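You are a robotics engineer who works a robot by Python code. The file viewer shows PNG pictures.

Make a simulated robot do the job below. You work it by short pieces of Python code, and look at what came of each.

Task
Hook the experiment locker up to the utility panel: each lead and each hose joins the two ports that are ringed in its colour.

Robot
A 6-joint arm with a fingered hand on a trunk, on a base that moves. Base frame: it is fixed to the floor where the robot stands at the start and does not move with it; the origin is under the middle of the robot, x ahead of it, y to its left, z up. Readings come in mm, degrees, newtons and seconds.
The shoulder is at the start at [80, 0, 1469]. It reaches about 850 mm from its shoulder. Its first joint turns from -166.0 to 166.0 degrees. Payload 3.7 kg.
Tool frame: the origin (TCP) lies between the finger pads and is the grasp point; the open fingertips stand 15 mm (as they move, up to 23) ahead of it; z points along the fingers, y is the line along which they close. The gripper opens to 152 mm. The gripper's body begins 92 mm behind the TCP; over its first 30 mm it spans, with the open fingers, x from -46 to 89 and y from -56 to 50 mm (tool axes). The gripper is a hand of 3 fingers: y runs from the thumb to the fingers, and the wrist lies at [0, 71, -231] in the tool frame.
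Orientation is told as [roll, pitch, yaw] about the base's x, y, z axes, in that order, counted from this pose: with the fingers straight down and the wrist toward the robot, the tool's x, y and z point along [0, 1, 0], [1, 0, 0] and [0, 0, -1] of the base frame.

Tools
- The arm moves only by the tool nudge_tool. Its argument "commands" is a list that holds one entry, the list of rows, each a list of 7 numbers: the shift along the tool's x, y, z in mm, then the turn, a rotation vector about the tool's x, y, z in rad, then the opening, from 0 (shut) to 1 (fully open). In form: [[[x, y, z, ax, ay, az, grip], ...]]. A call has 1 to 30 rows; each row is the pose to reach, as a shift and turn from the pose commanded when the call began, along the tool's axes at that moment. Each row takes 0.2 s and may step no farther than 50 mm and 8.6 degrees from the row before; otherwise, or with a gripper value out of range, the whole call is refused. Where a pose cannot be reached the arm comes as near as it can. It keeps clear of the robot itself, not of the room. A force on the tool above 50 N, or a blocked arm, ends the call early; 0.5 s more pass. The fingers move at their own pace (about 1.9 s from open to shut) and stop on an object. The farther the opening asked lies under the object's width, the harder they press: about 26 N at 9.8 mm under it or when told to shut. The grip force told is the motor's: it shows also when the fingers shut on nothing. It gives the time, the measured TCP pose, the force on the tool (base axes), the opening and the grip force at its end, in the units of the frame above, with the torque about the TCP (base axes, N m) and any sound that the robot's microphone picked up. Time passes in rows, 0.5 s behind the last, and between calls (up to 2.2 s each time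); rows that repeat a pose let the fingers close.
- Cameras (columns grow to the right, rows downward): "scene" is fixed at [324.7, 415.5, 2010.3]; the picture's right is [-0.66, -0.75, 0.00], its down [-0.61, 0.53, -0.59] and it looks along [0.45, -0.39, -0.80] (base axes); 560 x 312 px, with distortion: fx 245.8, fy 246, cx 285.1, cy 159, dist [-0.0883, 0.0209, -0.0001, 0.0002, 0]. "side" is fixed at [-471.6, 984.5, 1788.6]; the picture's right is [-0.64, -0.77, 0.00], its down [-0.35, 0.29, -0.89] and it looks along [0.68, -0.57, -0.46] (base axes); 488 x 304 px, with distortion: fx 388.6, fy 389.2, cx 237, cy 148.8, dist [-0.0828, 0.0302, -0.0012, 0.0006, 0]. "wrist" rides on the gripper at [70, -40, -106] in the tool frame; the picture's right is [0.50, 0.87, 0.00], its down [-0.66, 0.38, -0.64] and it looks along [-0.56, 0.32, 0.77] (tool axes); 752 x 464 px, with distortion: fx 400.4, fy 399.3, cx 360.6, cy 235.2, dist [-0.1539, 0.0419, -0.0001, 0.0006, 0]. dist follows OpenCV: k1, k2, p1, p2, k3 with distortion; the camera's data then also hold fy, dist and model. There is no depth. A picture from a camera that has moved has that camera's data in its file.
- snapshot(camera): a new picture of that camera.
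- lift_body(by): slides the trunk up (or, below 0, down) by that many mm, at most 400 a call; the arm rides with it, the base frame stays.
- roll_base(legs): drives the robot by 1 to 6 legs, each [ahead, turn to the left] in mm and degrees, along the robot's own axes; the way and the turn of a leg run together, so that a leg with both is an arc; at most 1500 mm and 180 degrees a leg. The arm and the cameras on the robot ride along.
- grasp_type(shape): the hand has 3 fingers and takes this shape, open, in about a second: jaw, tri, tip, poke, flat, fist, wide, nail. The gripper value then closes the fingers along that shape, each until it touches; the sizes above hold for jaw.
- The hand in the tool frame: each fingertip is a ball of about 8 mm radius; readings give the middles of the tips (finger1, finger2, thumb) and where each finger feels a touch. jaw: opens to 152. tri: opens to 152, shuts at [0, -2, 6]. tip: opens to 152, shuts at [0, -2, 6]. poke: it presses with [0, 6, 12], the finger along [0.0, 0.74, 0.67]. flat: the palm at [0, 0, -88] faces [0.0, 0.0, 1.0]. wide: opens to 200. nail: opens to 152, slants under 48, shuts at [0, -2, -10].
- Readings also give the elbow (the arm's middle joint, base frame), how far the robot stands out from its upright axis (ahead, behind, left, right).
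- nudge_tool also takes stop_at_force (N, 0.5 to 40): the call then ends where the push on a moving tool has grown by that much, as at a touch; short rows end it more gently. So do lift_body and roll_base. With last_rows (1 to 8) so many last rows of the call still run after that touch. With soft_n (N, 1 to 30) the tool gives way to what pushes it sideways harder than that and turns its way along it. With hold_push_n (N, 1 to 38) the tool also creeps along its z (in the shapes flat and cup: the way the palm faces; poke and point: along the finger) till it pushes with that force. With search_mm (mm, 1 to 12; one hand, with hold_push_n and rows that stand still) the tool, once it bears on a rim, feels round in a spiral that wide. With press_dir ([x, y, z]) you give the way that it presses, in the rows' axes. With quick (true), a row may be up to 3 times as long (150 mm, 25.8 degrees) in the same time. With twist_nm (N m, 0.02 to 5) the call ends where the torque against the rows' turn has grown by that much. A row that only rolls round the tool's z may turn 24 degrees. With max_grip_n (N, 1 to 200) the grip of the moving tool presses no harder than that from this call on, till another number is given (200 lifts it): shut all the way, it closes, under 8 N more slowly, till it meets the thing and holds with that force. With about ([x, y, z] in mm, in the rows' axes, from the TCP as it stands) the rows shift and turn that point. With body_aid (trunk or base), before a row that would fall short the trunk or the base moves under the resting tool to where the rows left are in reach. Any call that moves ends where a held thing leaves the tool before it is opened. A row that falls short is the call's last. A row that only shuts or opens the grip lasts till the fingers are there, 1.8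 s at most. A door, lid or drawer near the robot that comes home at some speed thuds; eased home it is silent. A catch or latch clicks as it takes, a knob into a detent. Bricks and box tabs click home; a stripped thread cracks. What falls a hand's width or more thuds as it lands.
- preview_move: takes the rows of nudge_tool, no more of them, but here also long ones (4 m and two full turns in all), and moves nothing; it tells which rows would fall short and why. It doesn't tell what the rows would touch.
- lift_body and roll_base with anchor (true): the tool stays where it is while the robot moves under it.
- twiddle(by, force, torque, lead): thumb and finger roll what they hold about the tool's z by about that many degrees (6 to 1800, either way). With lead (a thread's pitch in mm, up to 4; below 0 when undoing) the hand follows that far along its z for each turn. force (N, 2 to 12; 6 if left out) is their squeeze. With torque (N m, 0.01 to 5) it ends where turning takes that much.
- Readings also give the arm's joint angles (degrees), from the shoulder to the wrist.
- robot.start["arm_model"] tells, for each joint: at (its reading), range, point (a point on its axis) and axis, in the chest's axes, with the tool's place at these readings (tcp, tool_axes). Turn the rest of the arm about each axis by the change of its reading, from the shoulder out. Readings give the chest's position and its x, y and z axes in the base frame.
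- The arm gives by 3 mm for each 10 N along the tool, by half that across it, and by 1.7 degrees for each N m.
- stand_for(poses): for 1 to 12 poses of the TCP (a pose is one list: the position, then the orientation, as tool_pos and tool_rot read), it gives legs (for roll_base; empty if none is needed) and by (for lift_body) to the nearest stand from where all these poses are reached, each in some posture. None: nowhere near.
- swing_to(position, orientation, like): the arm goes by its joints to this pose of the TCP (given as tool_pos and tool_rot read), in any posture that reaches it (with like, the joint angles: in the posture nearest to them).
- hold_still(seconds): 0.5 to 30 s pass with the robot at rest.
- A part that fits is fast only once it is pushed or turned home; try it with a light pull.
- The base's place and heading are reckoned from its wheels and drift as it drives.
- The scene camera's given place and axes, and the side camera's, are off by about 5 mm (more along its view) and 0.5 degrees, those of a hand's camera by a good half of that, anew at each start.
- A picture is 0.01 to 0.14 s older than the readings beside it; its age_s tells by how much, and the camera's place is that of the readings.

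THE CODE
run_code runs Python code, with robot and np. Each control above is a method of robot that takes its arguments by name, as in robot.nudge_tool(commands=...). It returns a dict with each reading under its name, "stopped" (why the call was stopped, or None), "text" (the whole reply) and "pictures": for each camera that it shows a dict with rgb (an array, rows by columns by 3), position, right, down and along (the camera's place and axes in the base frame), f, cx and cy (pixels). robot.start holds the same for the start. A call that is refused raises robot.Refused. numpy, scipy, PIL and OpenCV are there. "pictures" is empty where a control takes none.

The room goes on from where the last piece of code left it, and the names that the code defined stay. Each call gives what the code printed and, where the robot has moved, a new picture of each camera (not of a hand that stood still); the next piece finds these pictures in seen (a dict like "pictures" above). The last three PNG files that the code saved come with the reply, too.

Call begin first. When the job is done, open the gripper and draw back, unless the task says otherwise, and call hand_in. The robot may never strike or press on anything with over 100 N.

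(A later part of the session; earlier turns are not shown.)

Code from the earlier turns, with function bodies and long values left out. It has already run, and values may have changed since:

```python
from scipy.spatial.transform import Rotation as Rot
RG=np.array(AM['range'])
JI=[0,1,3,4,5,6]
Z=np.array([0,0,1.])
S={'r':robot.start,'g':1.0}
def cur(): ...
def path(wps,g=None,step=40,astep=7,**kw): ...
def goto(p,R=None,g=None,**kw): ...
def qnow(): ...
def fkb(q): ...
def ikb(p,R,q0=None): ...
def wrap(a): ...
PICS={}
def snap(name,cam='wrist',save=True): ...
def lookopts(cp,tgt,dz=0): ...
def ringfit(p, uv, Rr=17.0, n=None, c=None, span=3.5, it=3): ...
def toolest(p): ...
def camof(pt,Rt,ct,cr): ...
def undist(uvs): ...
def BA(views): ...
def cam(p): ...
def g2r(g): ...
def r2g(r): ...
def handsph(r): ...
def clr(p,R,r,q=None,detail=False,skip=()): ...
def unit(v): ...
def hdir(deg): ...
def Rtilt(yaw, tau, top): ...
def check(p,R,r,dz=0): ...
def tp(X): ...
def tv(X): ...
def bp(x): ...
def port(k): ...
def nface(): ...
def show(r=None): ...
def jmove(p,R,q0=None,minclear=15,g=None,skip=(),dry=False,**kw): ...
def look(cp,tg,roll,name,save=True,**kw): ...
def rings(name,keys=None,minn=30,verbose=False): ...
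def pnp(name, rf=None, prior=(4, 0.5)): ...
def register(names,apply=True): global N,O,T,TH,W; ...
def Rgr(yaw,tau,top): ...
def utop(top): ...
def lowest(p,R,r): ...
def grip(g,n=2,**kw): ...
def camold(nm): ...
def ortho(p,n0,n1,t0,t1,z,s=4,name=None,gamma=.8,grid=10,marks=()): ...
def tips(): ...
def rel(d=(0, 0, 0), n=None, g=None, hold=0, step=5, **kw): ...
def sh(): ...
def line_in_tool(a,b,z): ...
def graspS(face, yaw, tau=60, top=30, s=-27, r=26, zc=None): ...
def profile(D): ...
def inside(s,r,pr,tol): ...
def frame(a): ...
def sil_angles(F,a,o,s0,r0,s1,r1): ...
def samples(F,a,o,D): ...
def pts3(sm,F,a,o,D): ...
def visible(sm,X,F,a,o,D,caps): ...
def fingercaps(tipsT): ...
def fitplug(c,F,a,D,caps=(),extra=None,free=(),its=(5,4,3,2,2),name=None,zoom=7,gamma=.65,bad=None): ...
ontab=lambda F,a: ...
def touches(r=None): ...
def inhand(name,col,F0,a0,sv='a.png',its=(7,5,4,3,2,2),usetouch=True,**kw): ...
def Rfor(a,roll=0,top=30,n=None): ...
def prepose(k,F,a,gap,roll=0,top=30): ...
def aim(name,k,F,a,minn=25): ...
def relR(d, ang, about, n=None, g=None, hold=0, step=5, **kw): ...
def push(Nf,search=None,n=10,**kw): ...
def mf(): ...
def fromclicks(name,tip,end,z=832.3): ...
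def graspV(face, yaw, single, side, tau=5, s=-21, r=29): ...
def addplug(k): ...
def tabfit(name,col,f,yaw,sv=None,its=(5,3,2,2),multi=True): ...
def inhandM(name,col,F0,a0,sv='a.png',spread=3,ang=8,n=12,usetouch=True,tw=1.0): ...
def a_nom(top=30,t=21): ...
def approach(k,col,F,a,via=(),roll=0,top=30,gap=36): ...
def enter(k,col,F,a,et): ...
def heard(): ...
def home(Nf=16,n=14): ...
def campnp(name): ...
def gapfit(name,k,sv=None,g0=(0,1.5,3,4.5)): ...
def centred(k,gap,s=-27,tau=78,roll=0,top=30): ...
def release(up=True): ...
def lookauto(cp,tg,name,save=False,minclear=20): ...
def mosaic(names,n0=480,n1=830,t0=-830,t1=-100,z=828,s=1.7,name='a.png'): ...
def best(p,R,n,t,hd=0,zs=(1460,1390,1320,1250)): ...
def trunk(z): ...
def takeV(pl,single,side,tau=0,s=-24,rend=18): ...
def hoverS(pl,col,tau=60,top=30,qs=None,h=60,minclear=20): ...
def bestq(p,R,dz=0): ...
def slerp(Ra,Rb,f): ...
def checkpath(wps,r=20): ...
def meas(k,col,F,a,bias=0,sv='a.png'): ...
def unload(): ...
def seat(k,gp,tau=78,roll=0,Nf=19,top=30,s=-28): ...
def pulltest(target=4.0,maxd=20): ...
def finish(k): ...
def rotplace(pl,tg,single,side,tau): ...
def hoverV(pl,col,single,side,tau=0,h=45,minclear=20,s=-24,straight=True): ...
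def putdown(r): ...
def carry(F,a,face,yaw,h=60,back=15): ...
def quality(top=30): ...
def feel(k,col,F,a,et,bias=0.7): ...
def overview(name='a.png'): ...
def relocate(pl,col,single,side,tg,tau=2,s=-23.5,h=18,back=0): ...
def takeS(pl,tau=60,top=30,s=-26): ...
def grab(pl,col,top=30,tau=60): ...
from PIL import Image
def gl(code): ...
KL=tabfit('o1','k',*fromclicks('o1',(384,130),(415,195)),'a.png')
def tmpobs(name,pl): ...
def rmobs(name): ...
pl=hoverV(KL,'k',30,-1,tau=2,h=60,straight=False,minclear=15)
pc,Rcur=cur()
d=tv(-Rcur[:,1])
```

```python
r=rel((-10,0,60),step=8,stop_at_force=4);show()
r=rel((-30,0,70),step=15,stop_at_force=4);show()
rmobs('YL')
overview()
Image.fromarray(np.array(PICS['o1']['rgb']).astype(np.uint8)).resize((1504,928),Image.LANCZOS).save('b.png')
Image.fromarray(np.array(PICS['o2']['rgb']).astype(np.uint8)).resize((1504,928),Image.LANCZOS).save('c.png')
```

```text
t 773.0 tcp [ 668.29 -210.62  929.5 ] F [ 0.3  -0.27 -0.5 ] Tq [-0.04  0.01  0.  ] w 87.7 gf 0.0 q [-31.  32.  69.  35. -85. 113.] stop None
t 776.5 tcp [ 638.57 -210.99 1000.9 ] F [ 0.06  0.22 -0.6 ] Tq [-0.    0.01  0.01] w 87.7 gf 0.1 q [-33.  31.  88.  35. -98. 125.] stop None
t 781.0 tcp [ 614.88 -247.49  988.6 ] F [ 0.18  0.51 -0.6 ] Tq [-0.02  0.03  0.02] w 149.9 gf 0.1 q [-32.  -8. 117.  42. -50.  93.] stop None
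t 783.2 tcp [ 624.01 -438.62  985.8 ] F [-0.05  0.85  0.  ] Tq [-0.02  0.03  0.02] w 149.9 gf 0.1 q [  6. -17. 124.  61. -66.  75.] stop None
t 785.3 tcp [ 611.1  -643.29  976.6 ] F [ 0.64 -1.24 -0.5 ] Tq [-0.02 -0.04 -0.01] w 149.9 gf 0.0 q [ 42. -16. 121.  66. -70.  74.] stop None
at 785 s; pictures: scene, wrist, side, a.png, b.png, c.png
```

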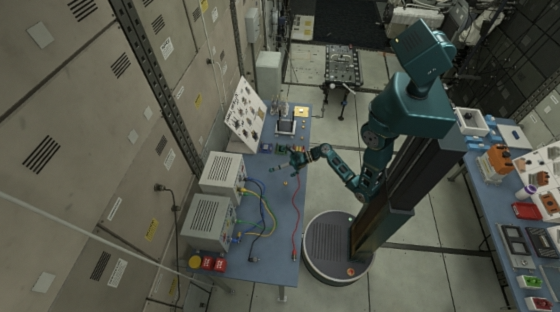

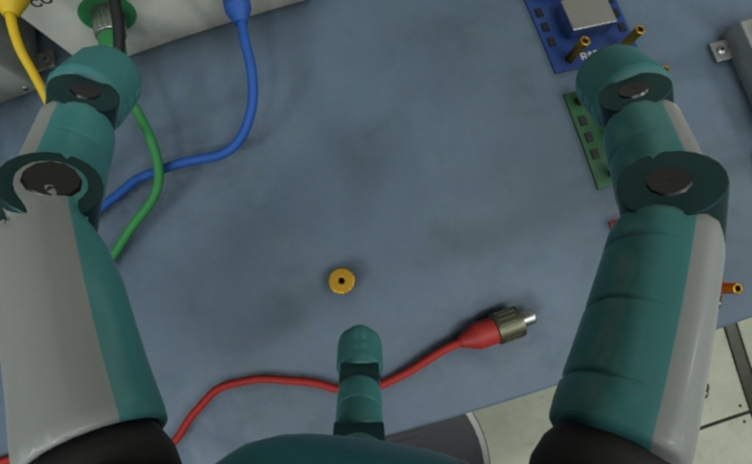

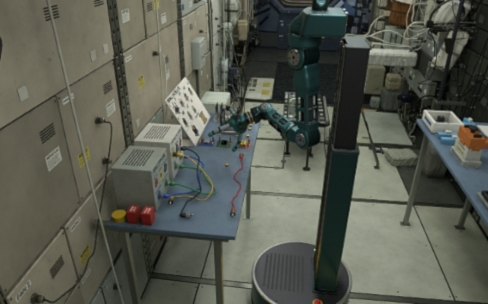

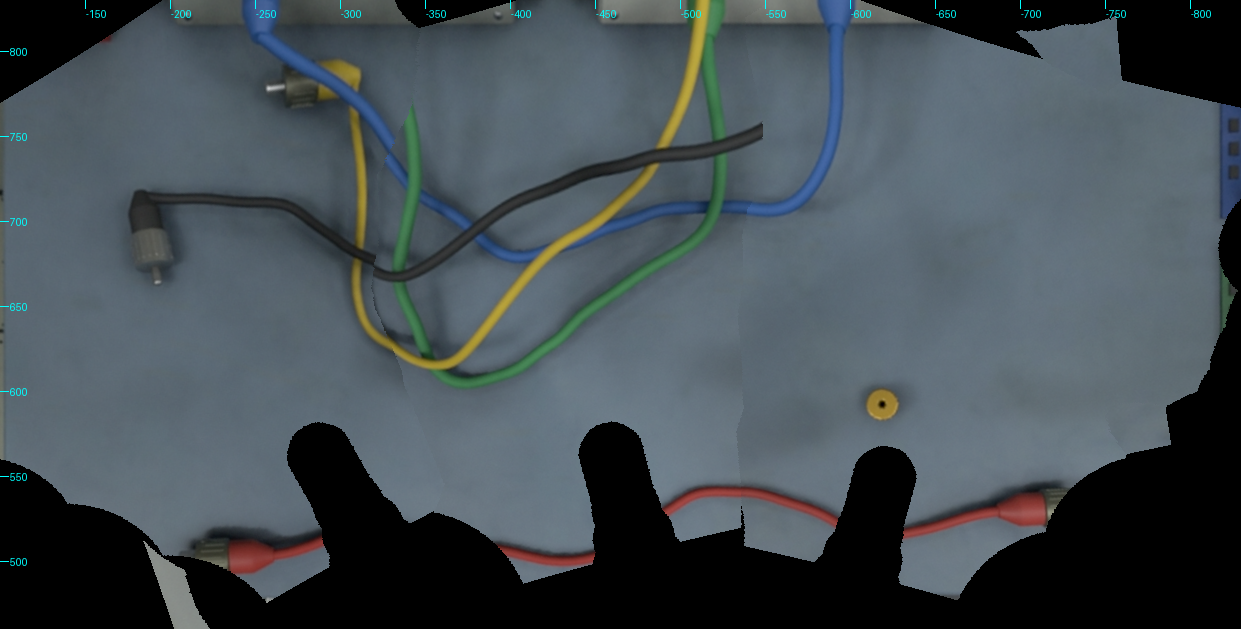

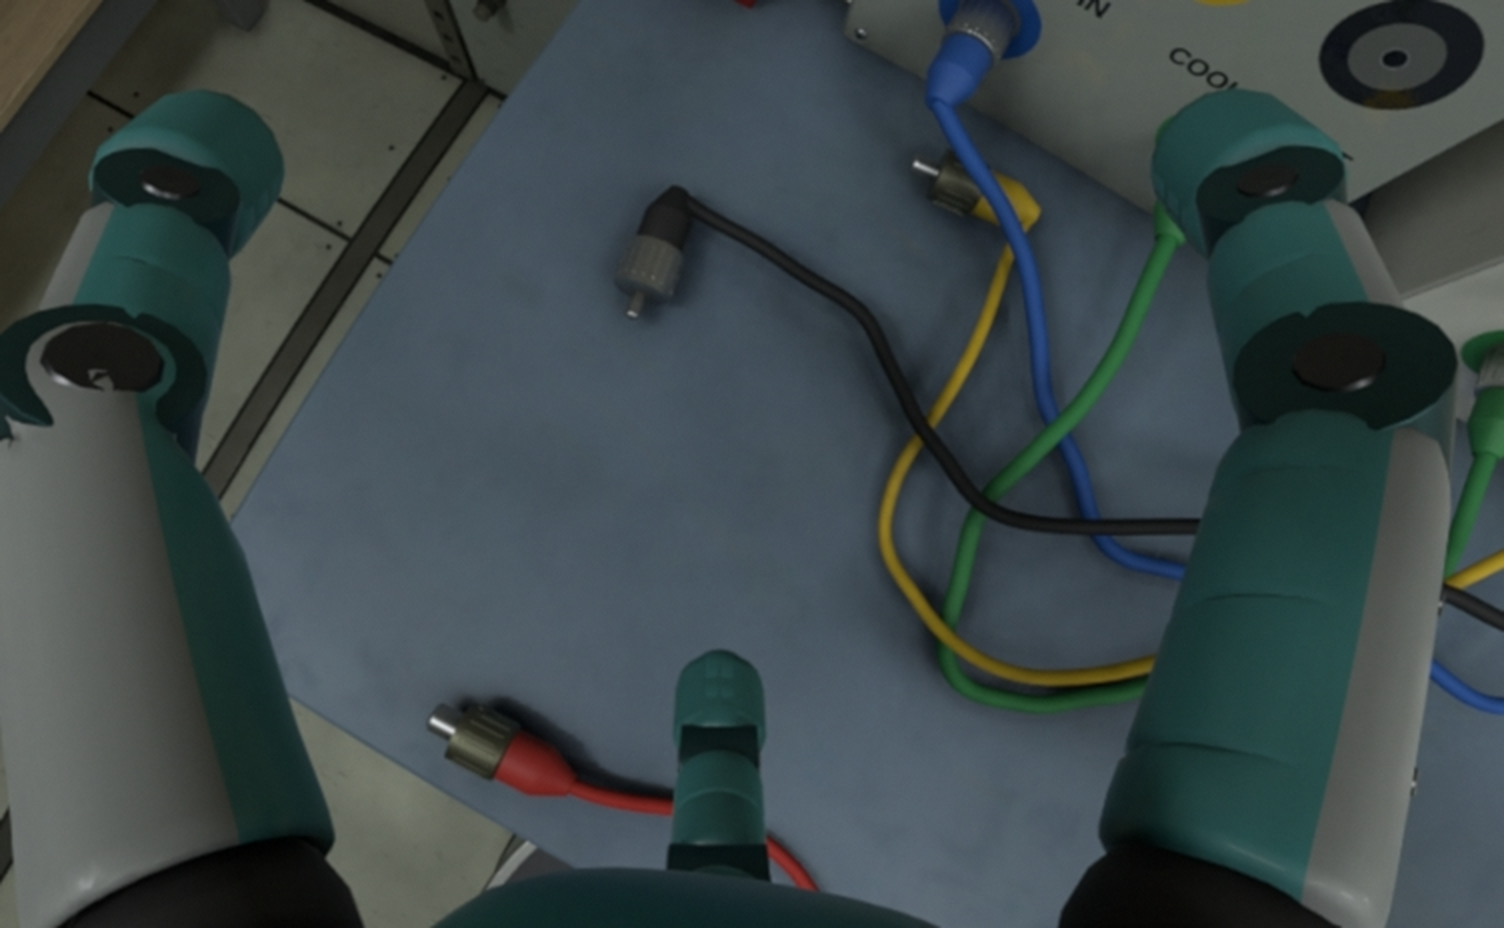

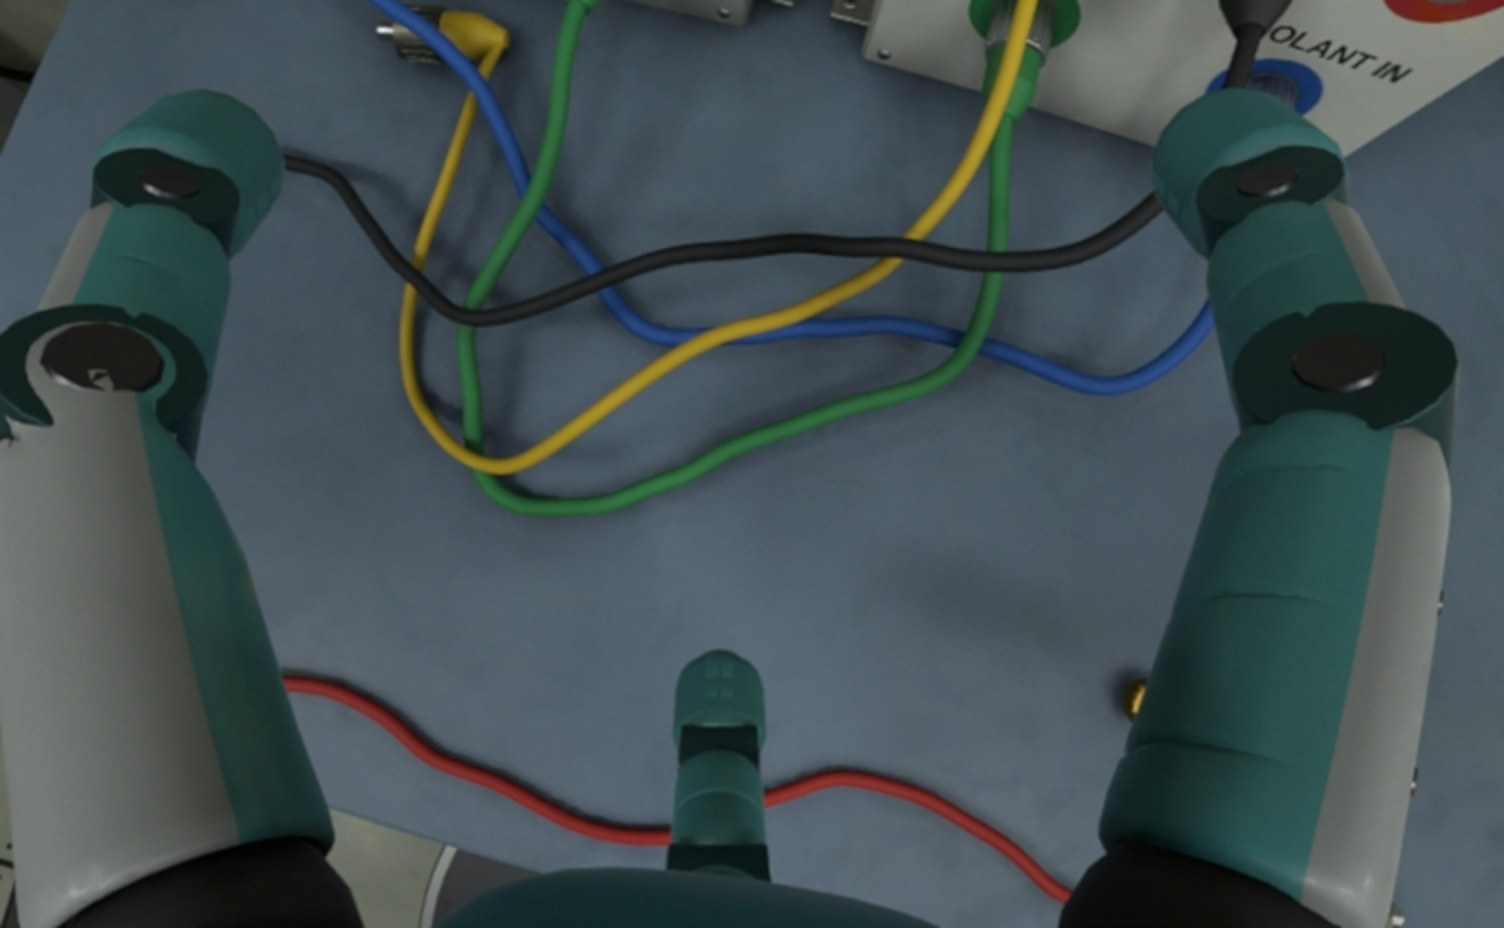

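```python
KL=tabfit('o1','k',*fromclicks('o1',(316,158),(340,97)),'a.png');KL=(KL[0],KL[1]%360)
YL=tabfit('o1','y',*fromclicks('o1',(457,81),(519,107)),'b.png')
print(KL,YL)
for single in (30,150,270):
  for side in (1,-1):
    A,_=rotplace(KL,((628,-208),52),single,side,2);print(single,side,'pick',bestq(*A),clr(*A,28,detail=True))
    for tg in [((655,-190),150),((655,-190),120),((645,-195),90),((635,-205),70),((628,-208),52)]:
        _,B=rotplace(KL,tg,single,side,2);print('      ',tg,bestq(*B))
```

```text
len 52.52701461390577
k [ 671.66 -191.98  832.26] -168.9 pitch 1.3 79 0.85
len 54.67369596463828
y [ 778.33 -266.83  832.29] 94.9 pitch 1.7 84 1.0
(array([ 671.66, -191.98]), np.float64(191.0811879621678)) (array([ 778.33, -266.83]), np.float64(94.9294904263889))
30 1 pick None {'table': (-1.0, 17), 'util': (23.5, 44)}
       ((655, -190), 150) (40, [-44, 36, 42, -34, -54, -123])
       ((655, -190), 120) (20, [-45, 46, 22, -43, -65, -88])
       ((645, -195), 90) None
       ((635, -205), 70) None
       ((628, -208), 52) None
30 -1 pick None {'table': (-1.0, 8)}
       ((655, -190), 150) None
       ((655, -190), 120) None
       ((645, -195), 90) (34, [-30, 39, 36, 42, -80, 81])
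       ((635, -205), 70) (40, [-31, 27, 59, 40, -75, 104])
       ((628, -208), 52) (48, [-33, 20, 70, 34, -66, 124])
150 1 pick None {'table': (-1.0, 8), 'util': (26.7, 48)}
       ((655, -190), 150) None
       ((655, -190), 120) (37, [-31, 38, 39, 39, -62, 107])
       ((645, -195), 90) (25, [-34, 25, 63, 22, -54, 147])
       ((635, -205), 70) None
       ((628, -208), 52) (15, [-41, 17, 75, -13, -55, -157])
150 -1 pick None {'table': (-1.0, 17)}
       ((655, -190), 150) None
       ((655, -190), 120) None
       ((645, -195), 90) None
       ((635, -205), 70) None
       ((628, -208), 52) None
270 1 pick None {'table': (-1.0, 8)}
       ((655, -190), 150) None
       ((655, -190), 120) None
       ((645, -195), 90) None
       ((635, -205), 70) None
       ((628, -208), 52) (22, [-31, 39, 36, 38, -93, 64])
270 -1 pick None {'table': (-1.0, 26)}
       ((655, -190), 150) (26, [-35, 30, 53, 20, -51, 146])
       ((655, -190), 120) (3, [-39, 27, 60, -7, -49, -169])
       ((645, -195), 90) (44, [-44, 25, 62, -29, -61, -128])
       ((635, -205), 70) (42, [-47, 26, 62, -36, -73, -108])
       ((628, -208), 52) (31, [-49, 28, 57, -38, -84, -91])
at 785 s; pictures: a.png, b.png
```

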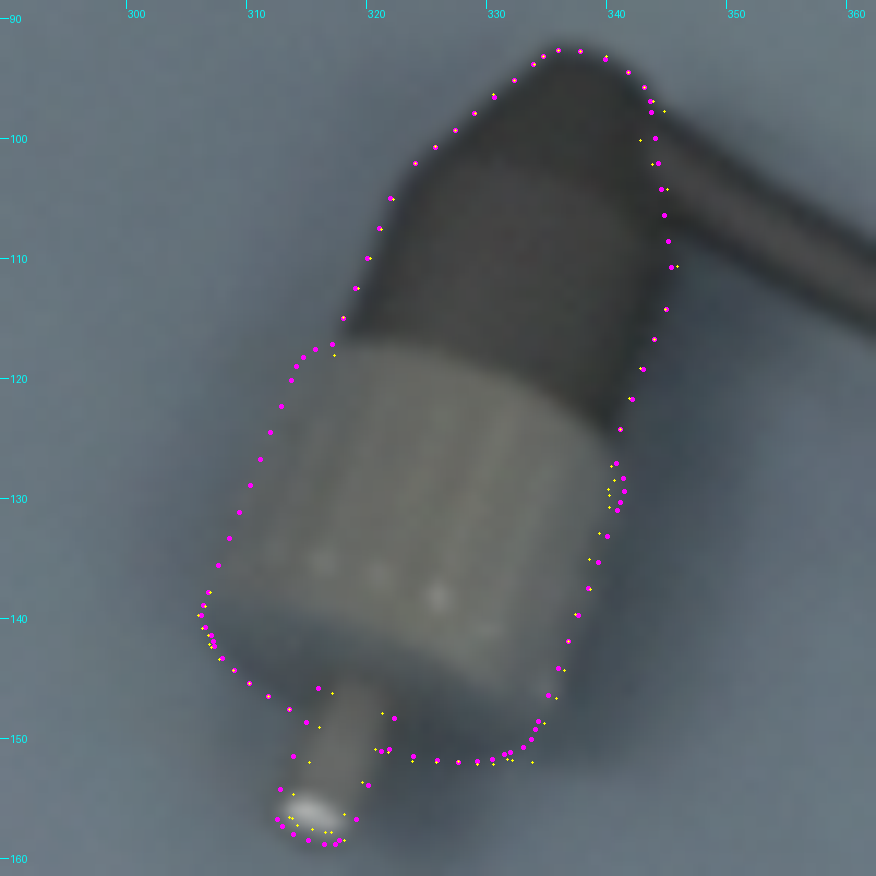

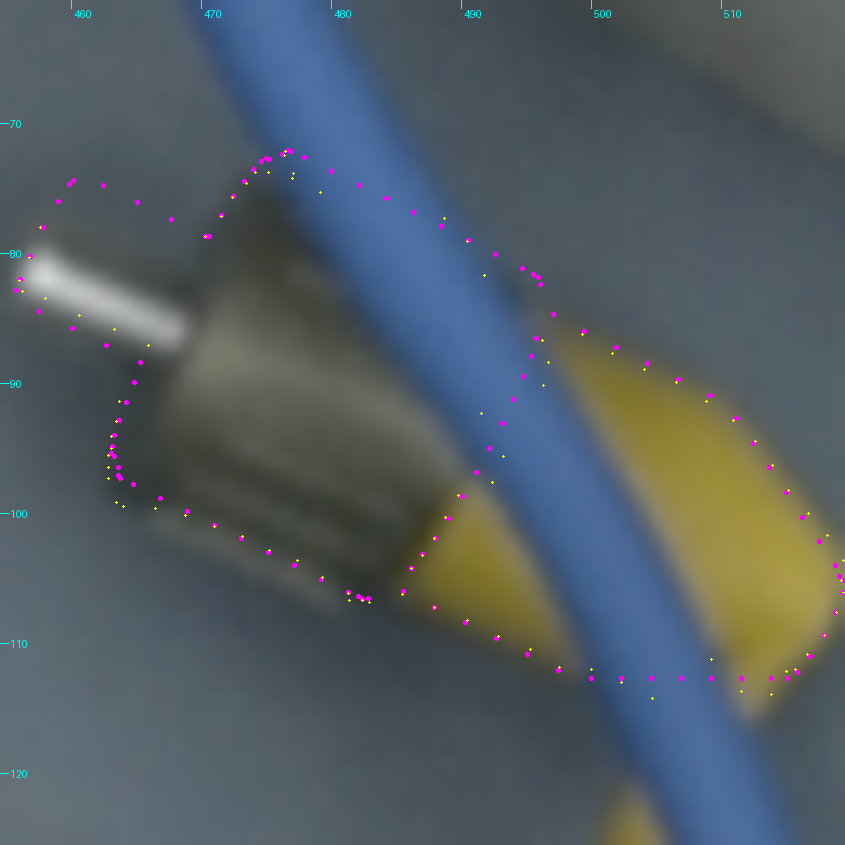

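```python
print(RG)
for dz in (-50,-100,-150):
  print('dz',dz)
  for single,side in ((150,1),(270,-1),(30,1),(30,-1)):
    A,_=rotplace(KL,((628,-208),52),single,side,2);o=[bestq(*A,dz)]
    for tg in [((650,-200),130),((640,-205),100),((632,-208),75),((628,-208),55)]:
        _,B=rotplace(KL,tg,single,side,2);o.append(bestq(*B,dz))
    print('  ',single,side,*o)
  for yw in (60,75,90):
    p,R=graspS((628,-208),yw,tau=60,top=30,r=27);print('   S',yw,bestq(p,R,dz))
```

```text
[[-164.  164.]
 [ -66.  124.]
 [   0.    0.]
 [   2.  147.]
 [-164.  164.]
 [-115.   55.]
 [-172.  172.]]
dz -50
   150 1 None (36, [-30, 36, 54, 38, -79, 106]) (33, [-32, 24, 74, 26, -69, 139]) (2, [-36, 19, 84, 8, -64, 170]) (9, [-41, 17, 86, -9, -65, -163])
   270 -1 (36, [-31, 44, 38, 38, -72, 101]) None (25, [-42, 22, 79, -20, -68, -147]) (34, [-46, 23, 77, -33, -81, -120]) (23, [-48, 27, 71, -38, -92, -101])
   30 1 None (38, [-45, 34, 58, -36, -77, -113]) (22, [-45, 37, 52, -39, -93, -87]) (9, [-45, 40, 46, -34, -106, -65]) (2, [-44, 43, 40, -26, -113, -46])
   30 -1 None None (17, [-30, 37, 52, 40, -98, 82]) (28, [-30, 26, 71, 40, -87, 107]) (38, [-33, 21, 80, 34, -77, 127])
   S 60 (24, [-18, 6, 85, 49, -91, 0])
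   S 75 (13, [-15, 16, 72, 47, -102, -15])
   S 90 (7, [-14, 28, 52, 40, -108, -32])
dz -100
   150 1 None (27, [-30, 35, 66, 37, -88, 113]) (28, [-32, 25, 84, 25, -79, 144]) (0, [-36, 20, 92, 8, -74, 172]) (7, [-41, 19, 95, -8, -75, -165])
   270 -1 (32, [-31, 42, 54, 36, -83, 109]) None (22, [-42, 23, 88, -19, -78, -150]) (26, [-46, 24, 86, -32, -89, -125]) (15, [-48, 27, 81, -38, -100, -107])
   30 1 None (30, [-45, 34, 69, -35, -85, -119]) (13, [-45, 37, 64, -40, -102, -94]) None None
   30 -1 None (5, [-31, 53, 30, 32, -110, 55]) (9, [-30, 36, 64, 42, -106, 89]) (20, [-30, 27, 80, 40, -95, 113]) (30, [-33, 22, 89, 33, -85, 133])
   S 60 (17, [-18, 6, 96, 49, -98, 8])
   S 75 (5, [-15, 15, 84, 49, -110, -7])
   S 90 None
dz -150
   150 1 None (19, [-30, 37, 74, 37, -96, 119]) (24, [-32, 28, 91, 24, -87, 148]) None (6, [-41, 22, 102, -8, -85, -166])
   270 -1 (24, [-31, 43, 63, 35, -91, 115]) None (19, [-42, 26, 95, -19, -87, -153]) (18, [-46, 27, 93, -33, -97, -130]) (8, [-48, 30, 88, -40, -107, -113])
   30 1 None (22, [-45, 36, 77, -35, -93, -125]) (5, [-45, 38, 72, -42, -110, -101]) None None
   30 -1 None None (2, [-30, 38, 72, 44, -113, 97]) (13, [-30, 29, 88, 41, -102, 120]) (21, [-33, 24, 96, 33, -94, 138])
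   S 60 (10, [-18, 7, 105, 51, -105, 16])
   S 75 None
   S 90 None
at 785 s; pictures: none, as the robot has not moved
```

```python
for dz in (-30,-55):
  A,_=rotplace(KL,((628,-208),52),270,-1,2);print('dz',dz,'pick',bestq(*A,dz))
  for mid in [((660,-180),145),((650,-195),145),((645,-205),145),((650,-195),138)]:
    _,B=rotplace(KL,mid,270,-1,2);print('  mid',mid,bestq(*B,dz))
    for single,side in ((30,1),(150,1)):
        A2,_=rotplace(mid,mid,single,side,2);o=[bestq(*A2,dz)]
        for yw in (85,70,55):
            _,B2=rotplace(mid,((632,-215),yw),single,side,2);o.append(bestq(*B2,dz))
        print('      ',single,side,*o)
```

```text
dz -30 pick (25, [-31, 48, 27, 40, -66, 95])
  mid ((660, -180), 145) (16, [-36, 31, 60, 15, -55, 156])
       30 1 (51, [-44, 33, 54, -33, -61, -121]) (16, [-46, 35, 51, -39, -99, -70]) (10, [-46, 39, 43, -35, -105, -56]) (7, [-45, 44, 33, -28, -108, -41])
       150 1 (25, [-31, 47, 27, 43, -73, 82]) (16, [-35, 17, 82, 14, -60, 156]) None (10, [-42, 16, 83, -14, -60, -162])
  mid ((650, -195), 145) (16, [-35, 27, 66, 15, -58, 156])
       30 1 (48, [-44, 29, 61, -32, -63, -124]) (16, [-46, 35, 51, -39, -99, -70]) (10, [-46, 39, 43, -35, -105, -56]) (7, [-45, 44, 33, -28, -108, -41])
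       150 1 (35, [-30, 40, 42, 42, -80, 86]) (16, [-35, 17, 82, 14, -60, 156]) None (10, [-42, 16, 83, -14, -60, -162])
  mid ((645, -205), 145) (17, [-35, 25, 70, 15, -59, 155])
       30 1 (47, [-43, 27, 65, -31, -65, -125]) (16, [-46, 35, 51, -39, -99, -70]) (10, [-46, 39, 43, -35, -105, -56]) (7, [-45, 44, 33, -28, -108, -41])
       150 1 (33, [-29, 37, 47, 41, -82, 88]) (16, [-35, 17, 82, 14, -60, 156]) None (10, [-42, 16, 83, -14, -60, -162])
  mid ((650, -195), 138) (7, [-36, 26, 68, 9, -57, 165])
       30 1 (48, [-45, 30, 60, -35, -67, -116]) (16, [-46, 35, 51, -39, -99, -70]) (10, [-46, 39, 43, -35, -105, -56]) (7, [-45, 44, 33, -28, -108, -41])
       150 1 (38, [-30, 36, 48, 41, -77, 94]) (16, [-35, 17, 82, 14, -60, 156]) None (10, [-42, 16, 83, -14, -60, -162])
dz -55 pick (38, [-31, 44, 40, 37, -73, 102])
  mid ((660, -180), 145) (14, [-36, 30, 66, 14, -61, 158])
       30 1 (47, [-44, 33, 61, -31, -66, -125]) (11, [-46, 34, 58, -40, -104, -75]) (5, [-46, 38, 51, -36, -110, -61]) None
       150 1 (34, [-31, 43, 41, 41, -81, 89]) (15, [-35, 17, 87, 13, -65, 157]) None (9, [-42, 16, 88, -13, -65, -163])
  mid ((650, -195), 145) (15, [-35, 27, 72, 14, -63, 157])
       30 1 (45, [-44, 29, 67, -31, -68, -127]) (11, [-46, 34, 58, -40, -104, -75]) (5, [-46, 38, 51, -36, -110, -61]) None
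       150 1 (30, [-30, 38, 50, 41, -85, 91]) (15, [-35, 17, 87, 13, -65, 157]) None (9, [-42, 16, 88, -13, -65, -163])
  mid ((645, -205), 145) (15, [-35, 25, 75, 14, -65, 157])
       30 1 (44, [-43, 27, 71, -30, -69, -128]) (11, [-46, 34, 58, -40, -104, -75]) (5, [-46, 38, 51, -36, -110, -61]) None
       150 1 (28, [-29, 36, 55, 41, -87, 92]) (15, [-35, 17, 87, 13, -65, 157]) None (9, [-42, 16, 88, -13, -65, -163])
  mid ((650, -195), 138) (6, [-36, 26, 74, 9, -62, 166])
       30 1 (43, [-45, 30, 66, -34, -72, -120]) (11, [-46, 34, 58, -40, -104, -75]) (5, [-46, 38, 51, -36, -110, -61]) None
       150 1 (33, [-30, 35, 56, 40, -82, 98]) (15, [-35, 17, 87, 13, -65, 157]) None (9, [-42, 16, 88, -13, -65, -163])
at 785 s; pictures: none, as the robot has not moved
```

```python
def jpath(p,R,q0=None,qa=None):
    qa=qnow() if qa is None else qa
    q,e=ikb(p,R,q0);assert e<1.5,('ik',e,q)
    n=max(2,int(np.abs(q-qa).max()/5)+1);return [qa+(q-qa)*i/n for i in range(1,n+1)]
def travel(p,R,qs=None,zmin=965,minclear=15):
    qq=jpath(p,R,qs);lo=999
    for x in qq:
        pp_,RR_=fkb(x);H=handsph(g2r(S['g']));X=tp(pp_+H[:,:3]@RR_.T);m=(X[:,0]>560)&(X[:,1]<-240)&(X[:,1]>-680)
        if m.any(): lo=min(lo,(X[m,2]-H[m,3]).min())
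    print('lowest over cables',round(lo));assert lo>zmin
    return jmove(p,R,qs,minclear=minclear)
def q7(b):
    q=np.zeros(7);q[JI]=b[1];return q
grip(r2g(28));rel((-20,0,70),step=20);trunk(1382)
p,R=graspV(*KL,270,-1,tau=2,s=-24,r=28)
ph=p+bp([-60,0,160])-bp([0,0,0]);b=bestq(ph,R);print(b,tp(ph))
travel(ph,R,q7(b));show()
```

```text
t 790.1 tcp [ 589.49 -644.49 1016.3 ] F [ 0.05  0.36 -0.2 ] Tq [-0.01 -0.04  0.03] w 40.1 gf 0.1 q [ 47. -15. 136.  65. -81.  86.] stop None
(13, [-35, 36, 86, 35, -102, 127]) [ 636.13 -192.07  995.97]
lowest over cables 933
Traceback (most recent call last):
  File "code143", line 17, in <module>
    travel(ph,R,q7(b));show()
    ~~~~~~^^^^^^^^^^^^
  File "code143", line 10, in travel
    print('lowest over cables',round(lo));assert lo>zmin
                                                 ^^^^^^^
AssertionError
at 790 s; pictures: scene, wrist, side
```

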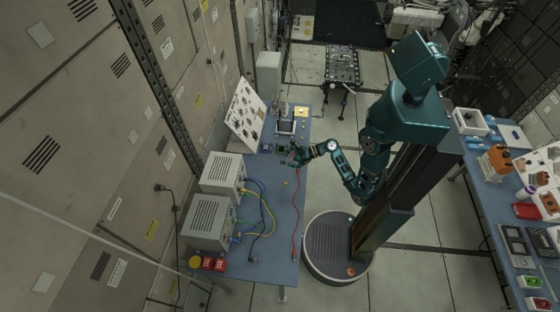

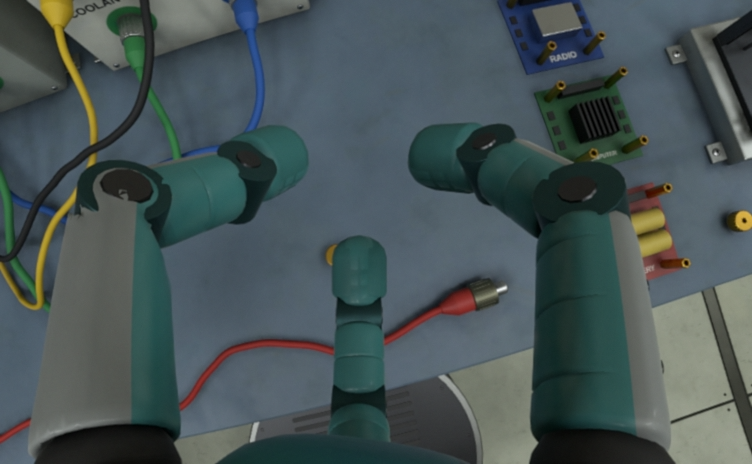

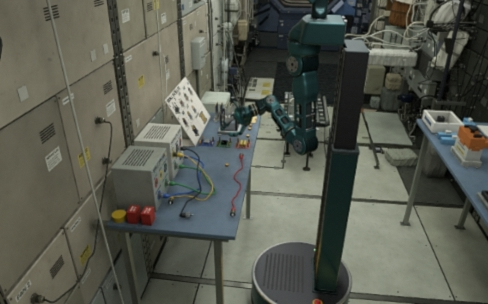

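```python
def swing(q1):
    q=qnow().copy();q[0]=q1;p_,R_=fkb(q);return travel(p_,R_,q)
swing(-38);show()
travel(ph,R,q7(b),zmin=930);show()
pl=hoverV(KL,'k',270,-1,tau=2,h=60,straight=True,minclear=15);print(pl)
```

```text
lowest over cables 976
t 794.1 tcp [ 417.14 -201.05 1011.6 ] F [-0.37  0.33  0.3 ] Tq [ 0.01  0.02 -0.03] w 40.1 gf 0.0 q [-38. -15. 134.  66. -80.  85.] stop None
lowest over cables 999
t 796.6 tcp [ 636.67 -189.42  997.9 ] F [-0.29  0.13  0.8 ] Tq [-0.01  0.02 -0.02] w 40.1 gf 0.1 q [ -35.   36.   85.   35. -101.  127.] stop None
grasp (20, [-31, 49, 22, 40, -64, 94]) (35, [-31, 43, 50, 36, -80, 107]) {'table': (-1.0, 26)}
path clear 57.3 (array([ 696.13, -192.07,  895.97]), {}) margin 16 max step 6 end [-31.  43.  50.  36. -80. 107.]
t 798.4 tcp [ 698.3  -196.15  897.8 ] F [-0.56 -0.03  0.  ] Tq [ 0.01  0.01 -0.04] w 40.1 gf 0.1 q [-31.  42.  50.  36. -80. 107.] stop None
t 799.4 tcp [ 694.48 -188.57  863.5 ] F [0.03 0.78 0.4 ] Tq [ 0.01 -0.01  0.01] w 40.1 gf 0.0 q [-32.  45.  38.  38. -72. 101.] stop None
k [ 672.31 -191.35  832.  ] -168.6 pitch -0.4 89 0.89
(array([ 672.31, -191.35]), np.float64(-168.61789041835806))
at 799 s; pictures: scene, wrist, side, a.png
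```

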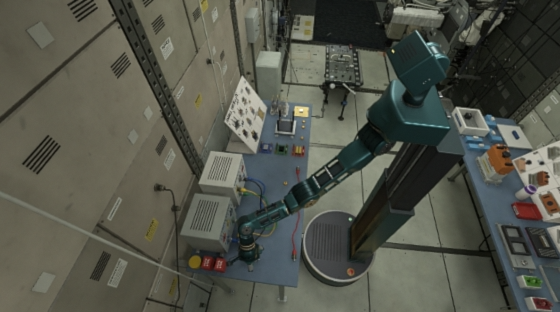

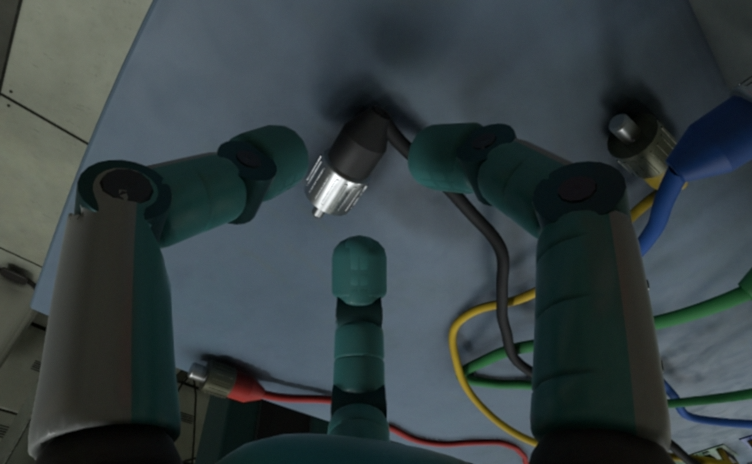

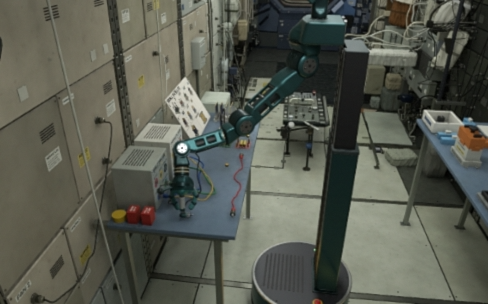

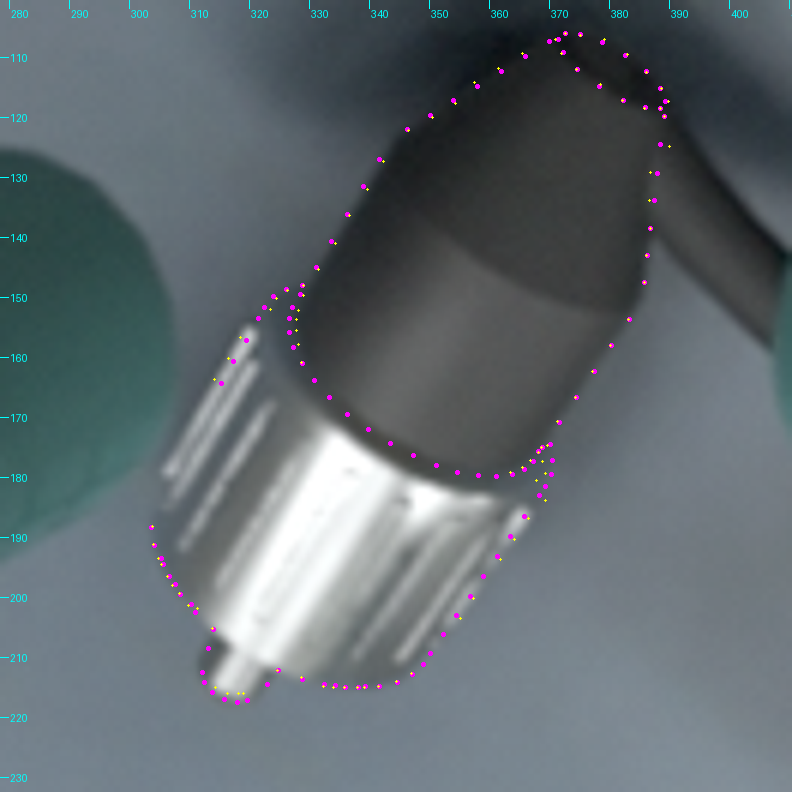

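```python
p,R=graspV(*pl,270,-1,tau=2,s=-33,r=28);print(bestq(p,R),tp(p))
goto(p+26*Z,R,step=6);r=goto(p+7*Z,R,step=4,stop_at_force=5);sh()
if not r['stopped']:
    dz=tp(p)[2]+2.0-tp(r['tool_pos'])[2]
    r=rel((0,0,dz),step=1.5,hold=2,stop_at_force=5);sh()
    if not r['stopped']:
        grip(r2g(23.5),3);sh()
print(tips())
```

```text
None [ 705.6  -189.53  835.97]
t 801.5 tcp [ 703.79 -190.46  850.7 ] F [ 0.64 -0.04 -0.5 ] Tq [ 0.02  0.01 -0.01] w 40.1 gf 0.0 q [-31.  53.  17.  41. -63.  92.] stop None
   | out of reach, approached as far as the arm can: row 4 (row 4: the arm is stretched; short by 5.0 mm and 0.0 degrees)
   tips [[23.7, 13.7, 5.2], [-24.1, 14.4, 5.8], [0.2, -28.5, 6.2]] z [846.06 845.32 843.51]
t 803.0 tcp [ 701.74 -191.85  846.3 ] F [0.47 0.38 0.3 ] Tq [ 0.03 -0.01 -0.02] w 40.1 gf 0.1 q [-31.  54.  13.  41. -61.  90.] stop None
   | out of reach, approached as far as the arm can: row 5 (row 5: the arm is stretched; short by 3.0 mm and 0.0 degrees)
   tips [[23.7, 13.7, 5.2], [-24.1, 14.4, 5.8], [0.2, -28.5, 6.2]] z [841.66 841.18 838.86]
t 804.4 tcp [ 702.17 -191.97  846.1 ] F [-0.03 -0.78 -0.1 ] Tq [-0.01 -0.02  0.02] w 30.4 gf 0.0 q [-31.  54.  13.  41. -61.  90.] stop None
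   | mean force: [-0.06, 0.05, 0.3]
   tips [[20.0, 11.9, 5.2], [-19.8, 12.3, 6.1], [-0.6, -24.5, 6.2]] z [841.42 840.54 838.84]
[[ 724.14 -199.98  841.42]
 [ 685.18 -208.12  840.54]
 [ 696.9  -168.34  838.84]]
at 804 s; pictures: scene, wrist, side
```

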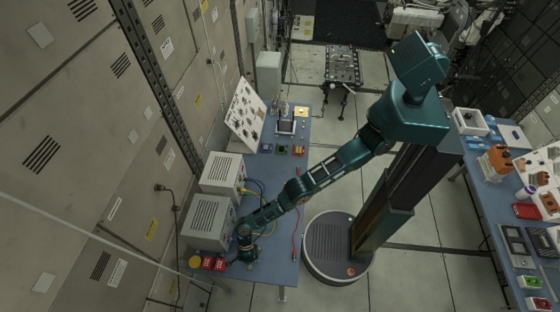

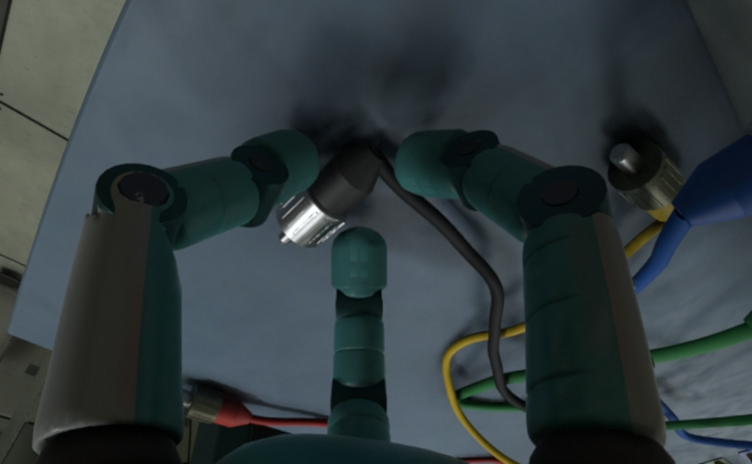

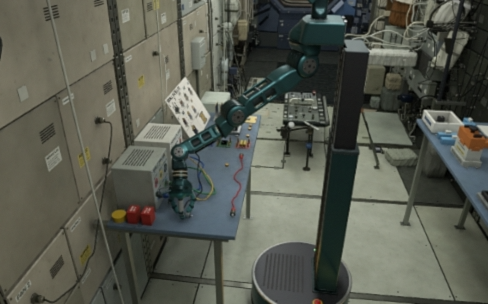

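```python
grip(r2g(28),2);rel((-3,0,50),step=10);trunk(1357)
snap('hv',save=False);Image.fromarray(np.array(PICS['hv']['rgb']).astype(np.uint8)).resize((1504,928),Image.LANCZOS).save('b.png')
pl=tabfit('hv','k',(672,-184),178,'a.png');print(pl)
```

```text
t 807.8 tcp [ 699.31 -192.62  869.8 ] F [-0.22  0.2  -0.3 ] Tq [ 0.01 -0.01  0.02] w 38.6 gf 0.2 q [-31.  44.  47.  36. -79. 106.] stop None
k [ 671.5  -187.81  831.95] 177.8 pitch 0.0 81 0.99
(array([ 671.5 , -187.81]), np.float64(177.8278899270567))
at 808 s; pictures: scene, wrist, side, b.png, a.png
```

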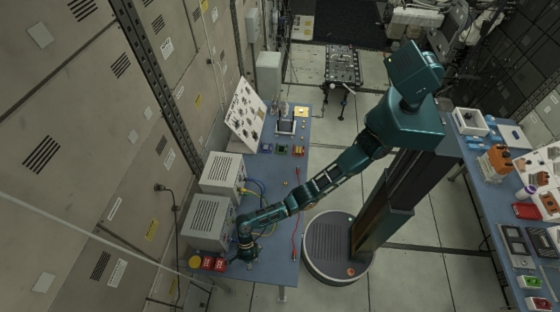

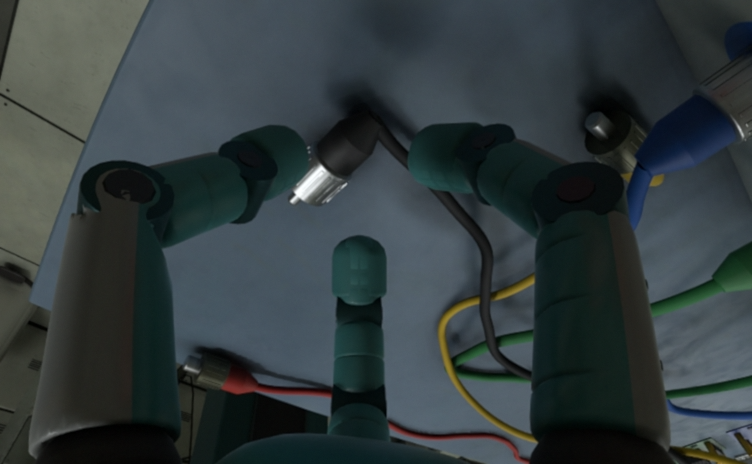

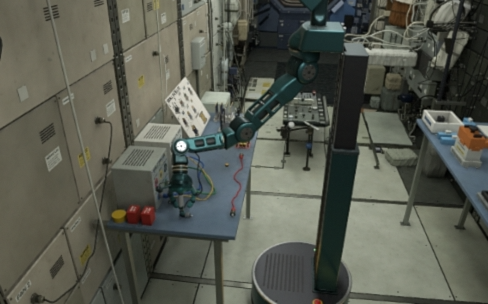

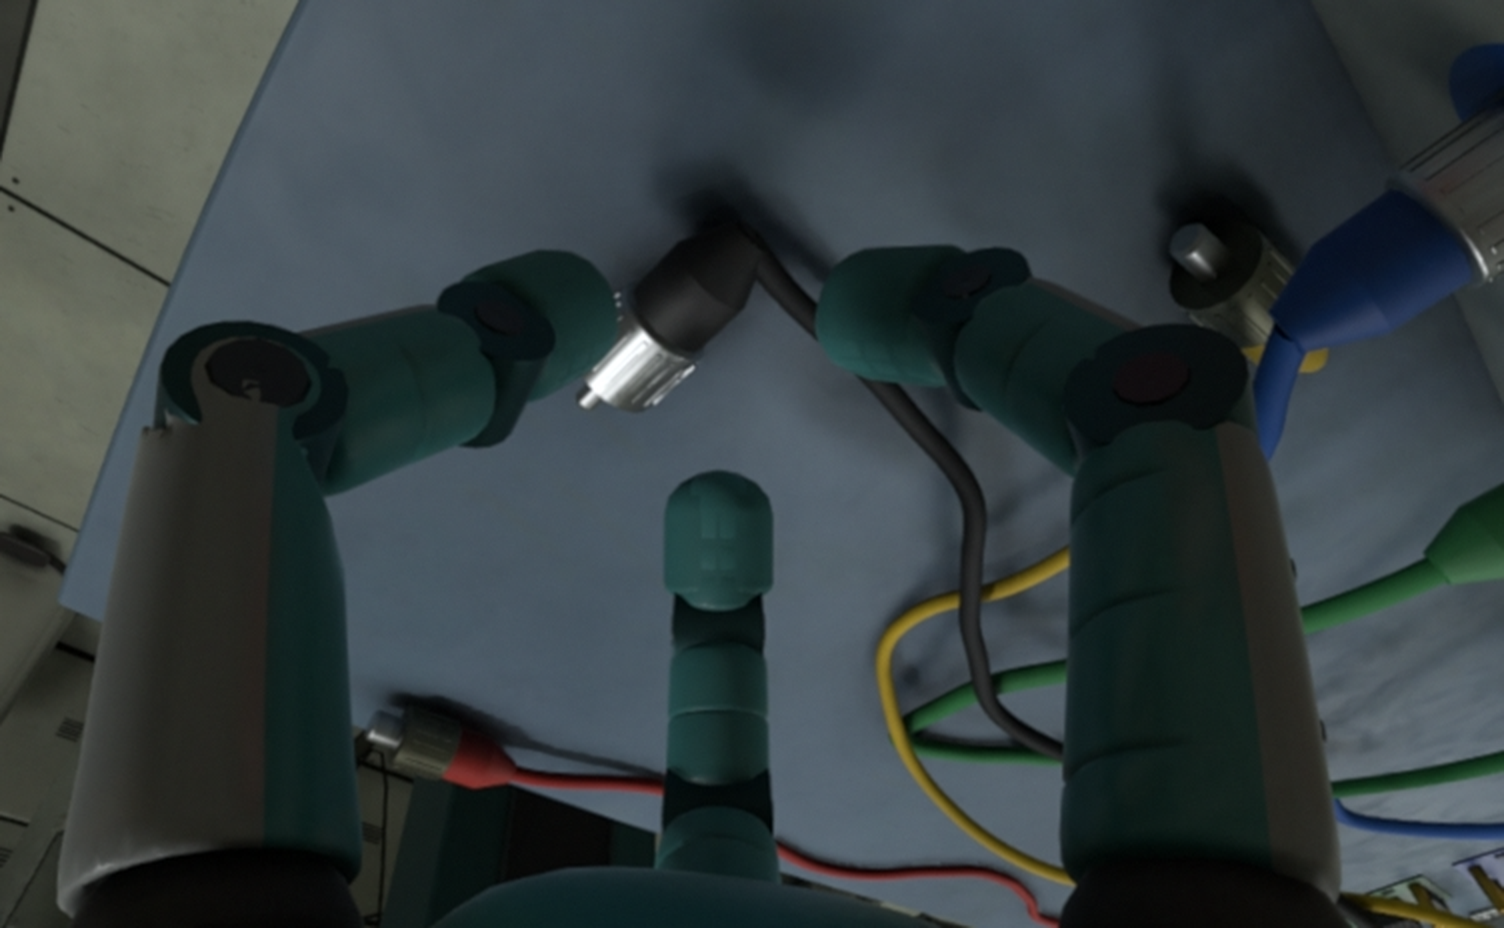

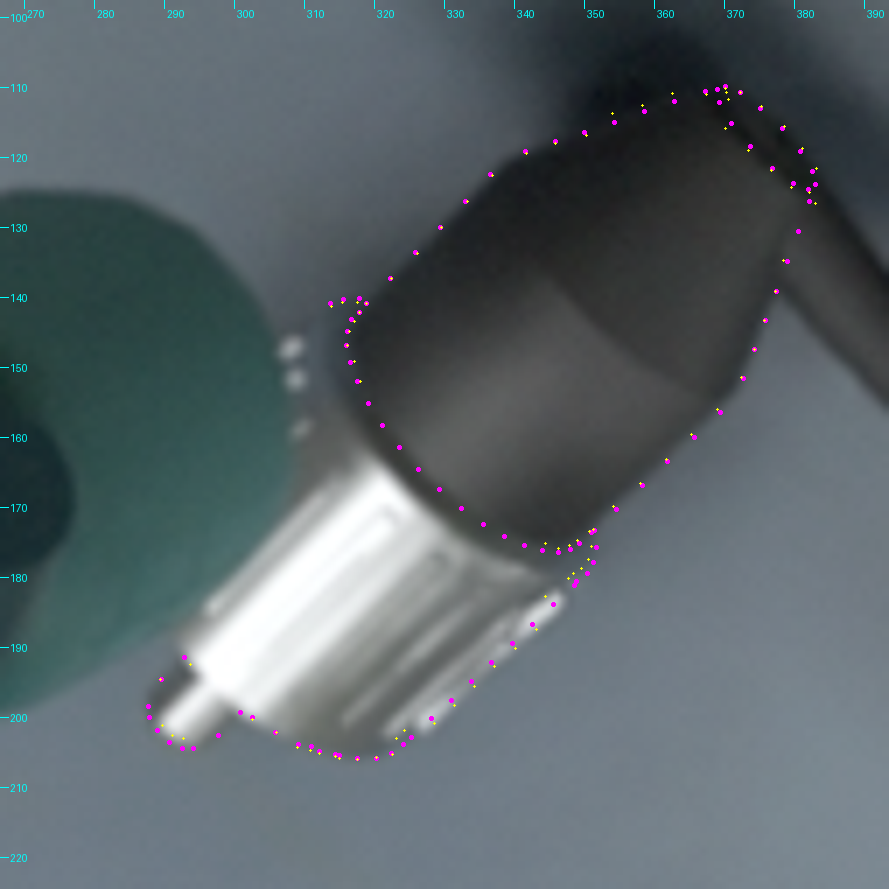

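```python
p,R=graspV(*pl,270,-1,tau=2,s=-34,r=28);print(bestq(p,R),tp(p))
_,R1=graspV(pl[0],145,270,-1,tau=2,s=-34,r=28)
Q=Rot.from_euler('z',142-pl[1],degrees=True).as_matrix();R1=Q@R;p1=bp([672,-208,tp(p)[2]+2.5]);print(bestq(p1,R1))
assert checkpath([(p+26*Z,R),(p+2*Z,R),(p1,R1)],23)>-2
goto(p+26*Z,R,step=6);r=goto(p+7*Z,R,step=4,stop_at_force=5);sh()
if not r['stopped']:
    dz=tp(p)[2]+2.0-tp(r['tool_pos'])[2]
    r=rel((0,0,dz),step=1.5,hold=2,stop_at_force=5);sh()
    if not r['stopped']:
        grip(r2g(22),3);sh()
print(tips())
```

```text
(44, [-30, 40, 46, 38, -67, 112]) [ 705.27 -194.3   835.48]
(12, [-35, 25, 74, 14, -59, 160])
path clear 1.1 (array([ 705.27, -194.3 ,  837.48]), {'table': (1.1, 8), 'util': (36.5, 44), 'Ub': (26.9, 3)}) margin 12 max step 8 end [-35.  25.  74.  14. -59. 160.]
t 810.1 tcp [ 706.86 -194.82  842.7 ] F [0.34 0.23 0.2 ] Tq [-0.02  0.02  0.  ] w 38.6 gf 0.1 q [-30.  40.  47.  38. -67. 112.] stop None
   tips [[24.0, 14.4, 5.7], [-24.5, 13.6, 5.8], [0.6, -28.3, 6.0]] z [836.52 836.36 837.74]
t 811.5 tcp [ 706.03 -192.6   837.  ] F [-0.17  0.56 -0.9 ] Tq [0.04 0.   0.  ] w 38.6 gf 0.0 q [-30.  41.  45.  39. -66. 111.] stop None
   | mean force: [0.12, -0.32, -0.02]
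   tips [[24.0, 14.4, 5.7], [-24.5, 13.6, 5.8], [0.6, -28.3, 6.0]] z [830.82 830.66 832.04]
t 812.8 tcp [ 706.15 -192.17  839.3 ] F [ 0.79 -0.17  1.1 ] Tq [ 0.04 -0.02  0.02] w 27.3 gf 1.6 q [-30.  41.  45.  39. -66. 111.] stop None
   | mean force: [0.21, -0.37, 0.31]
   | touch: [-, [-14.6, 3.0, 7.1], [-2.6, -14.6, 7.6]]
   tips [[13.6, 8.5, 4.2], [-16.2, 8.3, 3.6], [0.1, -20.0, 5.8]] z [834.82 835.37 834.24]
[[ 719.42 -201.04  834.82]
 [ 689.65 -199.7   835.37]
 [ 707.05 -171.99  834.24]]
at 813 s; pictures: scene, wrist, side
```

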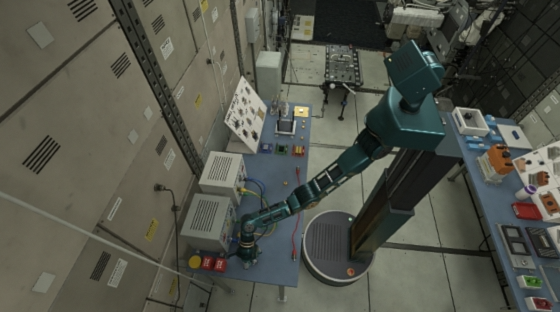

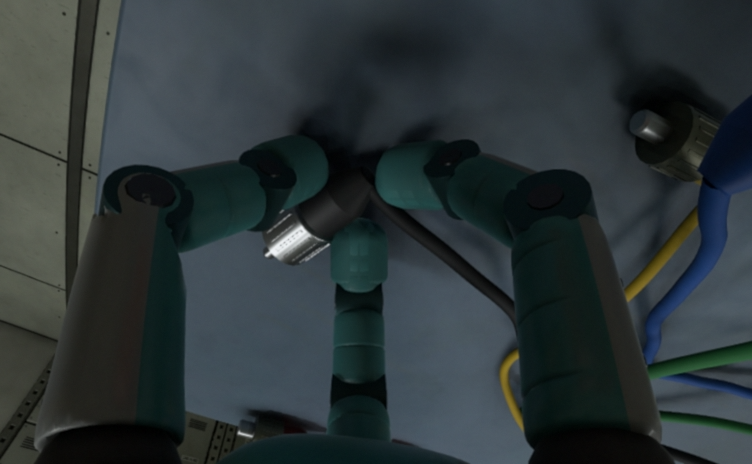

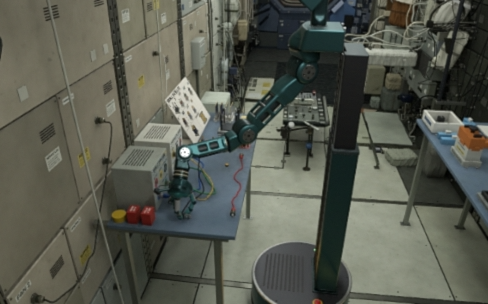

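```python
r=path([(p1,R1)],step=4,astep=3);sh()
grip(r2g(28),3);rel((0,0,28),step=7);rel((0,0,25),step=15);show()
snap('n2',save=False);ortho('n2',570,740,-320,-100,832,4,'a.png')
```

```text
t 816.1 tcp [ 673.06 -208.45  836.1 ] F [-0.73  0.38 -0.1 ] Tq [ 0.05 -0.02  0.02] w 27.3 gf 0.2 q [-35.  25.  73.  14. -58. 159.] stop None
   | touch: [-, [-15.7, 3.9, 4.8], [-3.7, -14.9, 6.4]]
   tips [[17.4, 10.3, 5.6], [-17.9, 10.3, 6.1], [0.1, -22.5, 6.6]] z [830.08 829.64 830.37]
t 819.2 tcp [ 670.99 -208.21  889.3 ] F [-0.35 -0.09  0.5 ] Tq [ 0.   -0.03 -0.01] w 40.9 gf 0.0 q [-35.  26.  83.  13. -69. 162.] stop None
at 819 s; pictures: scene, wrist, side, a.png
```

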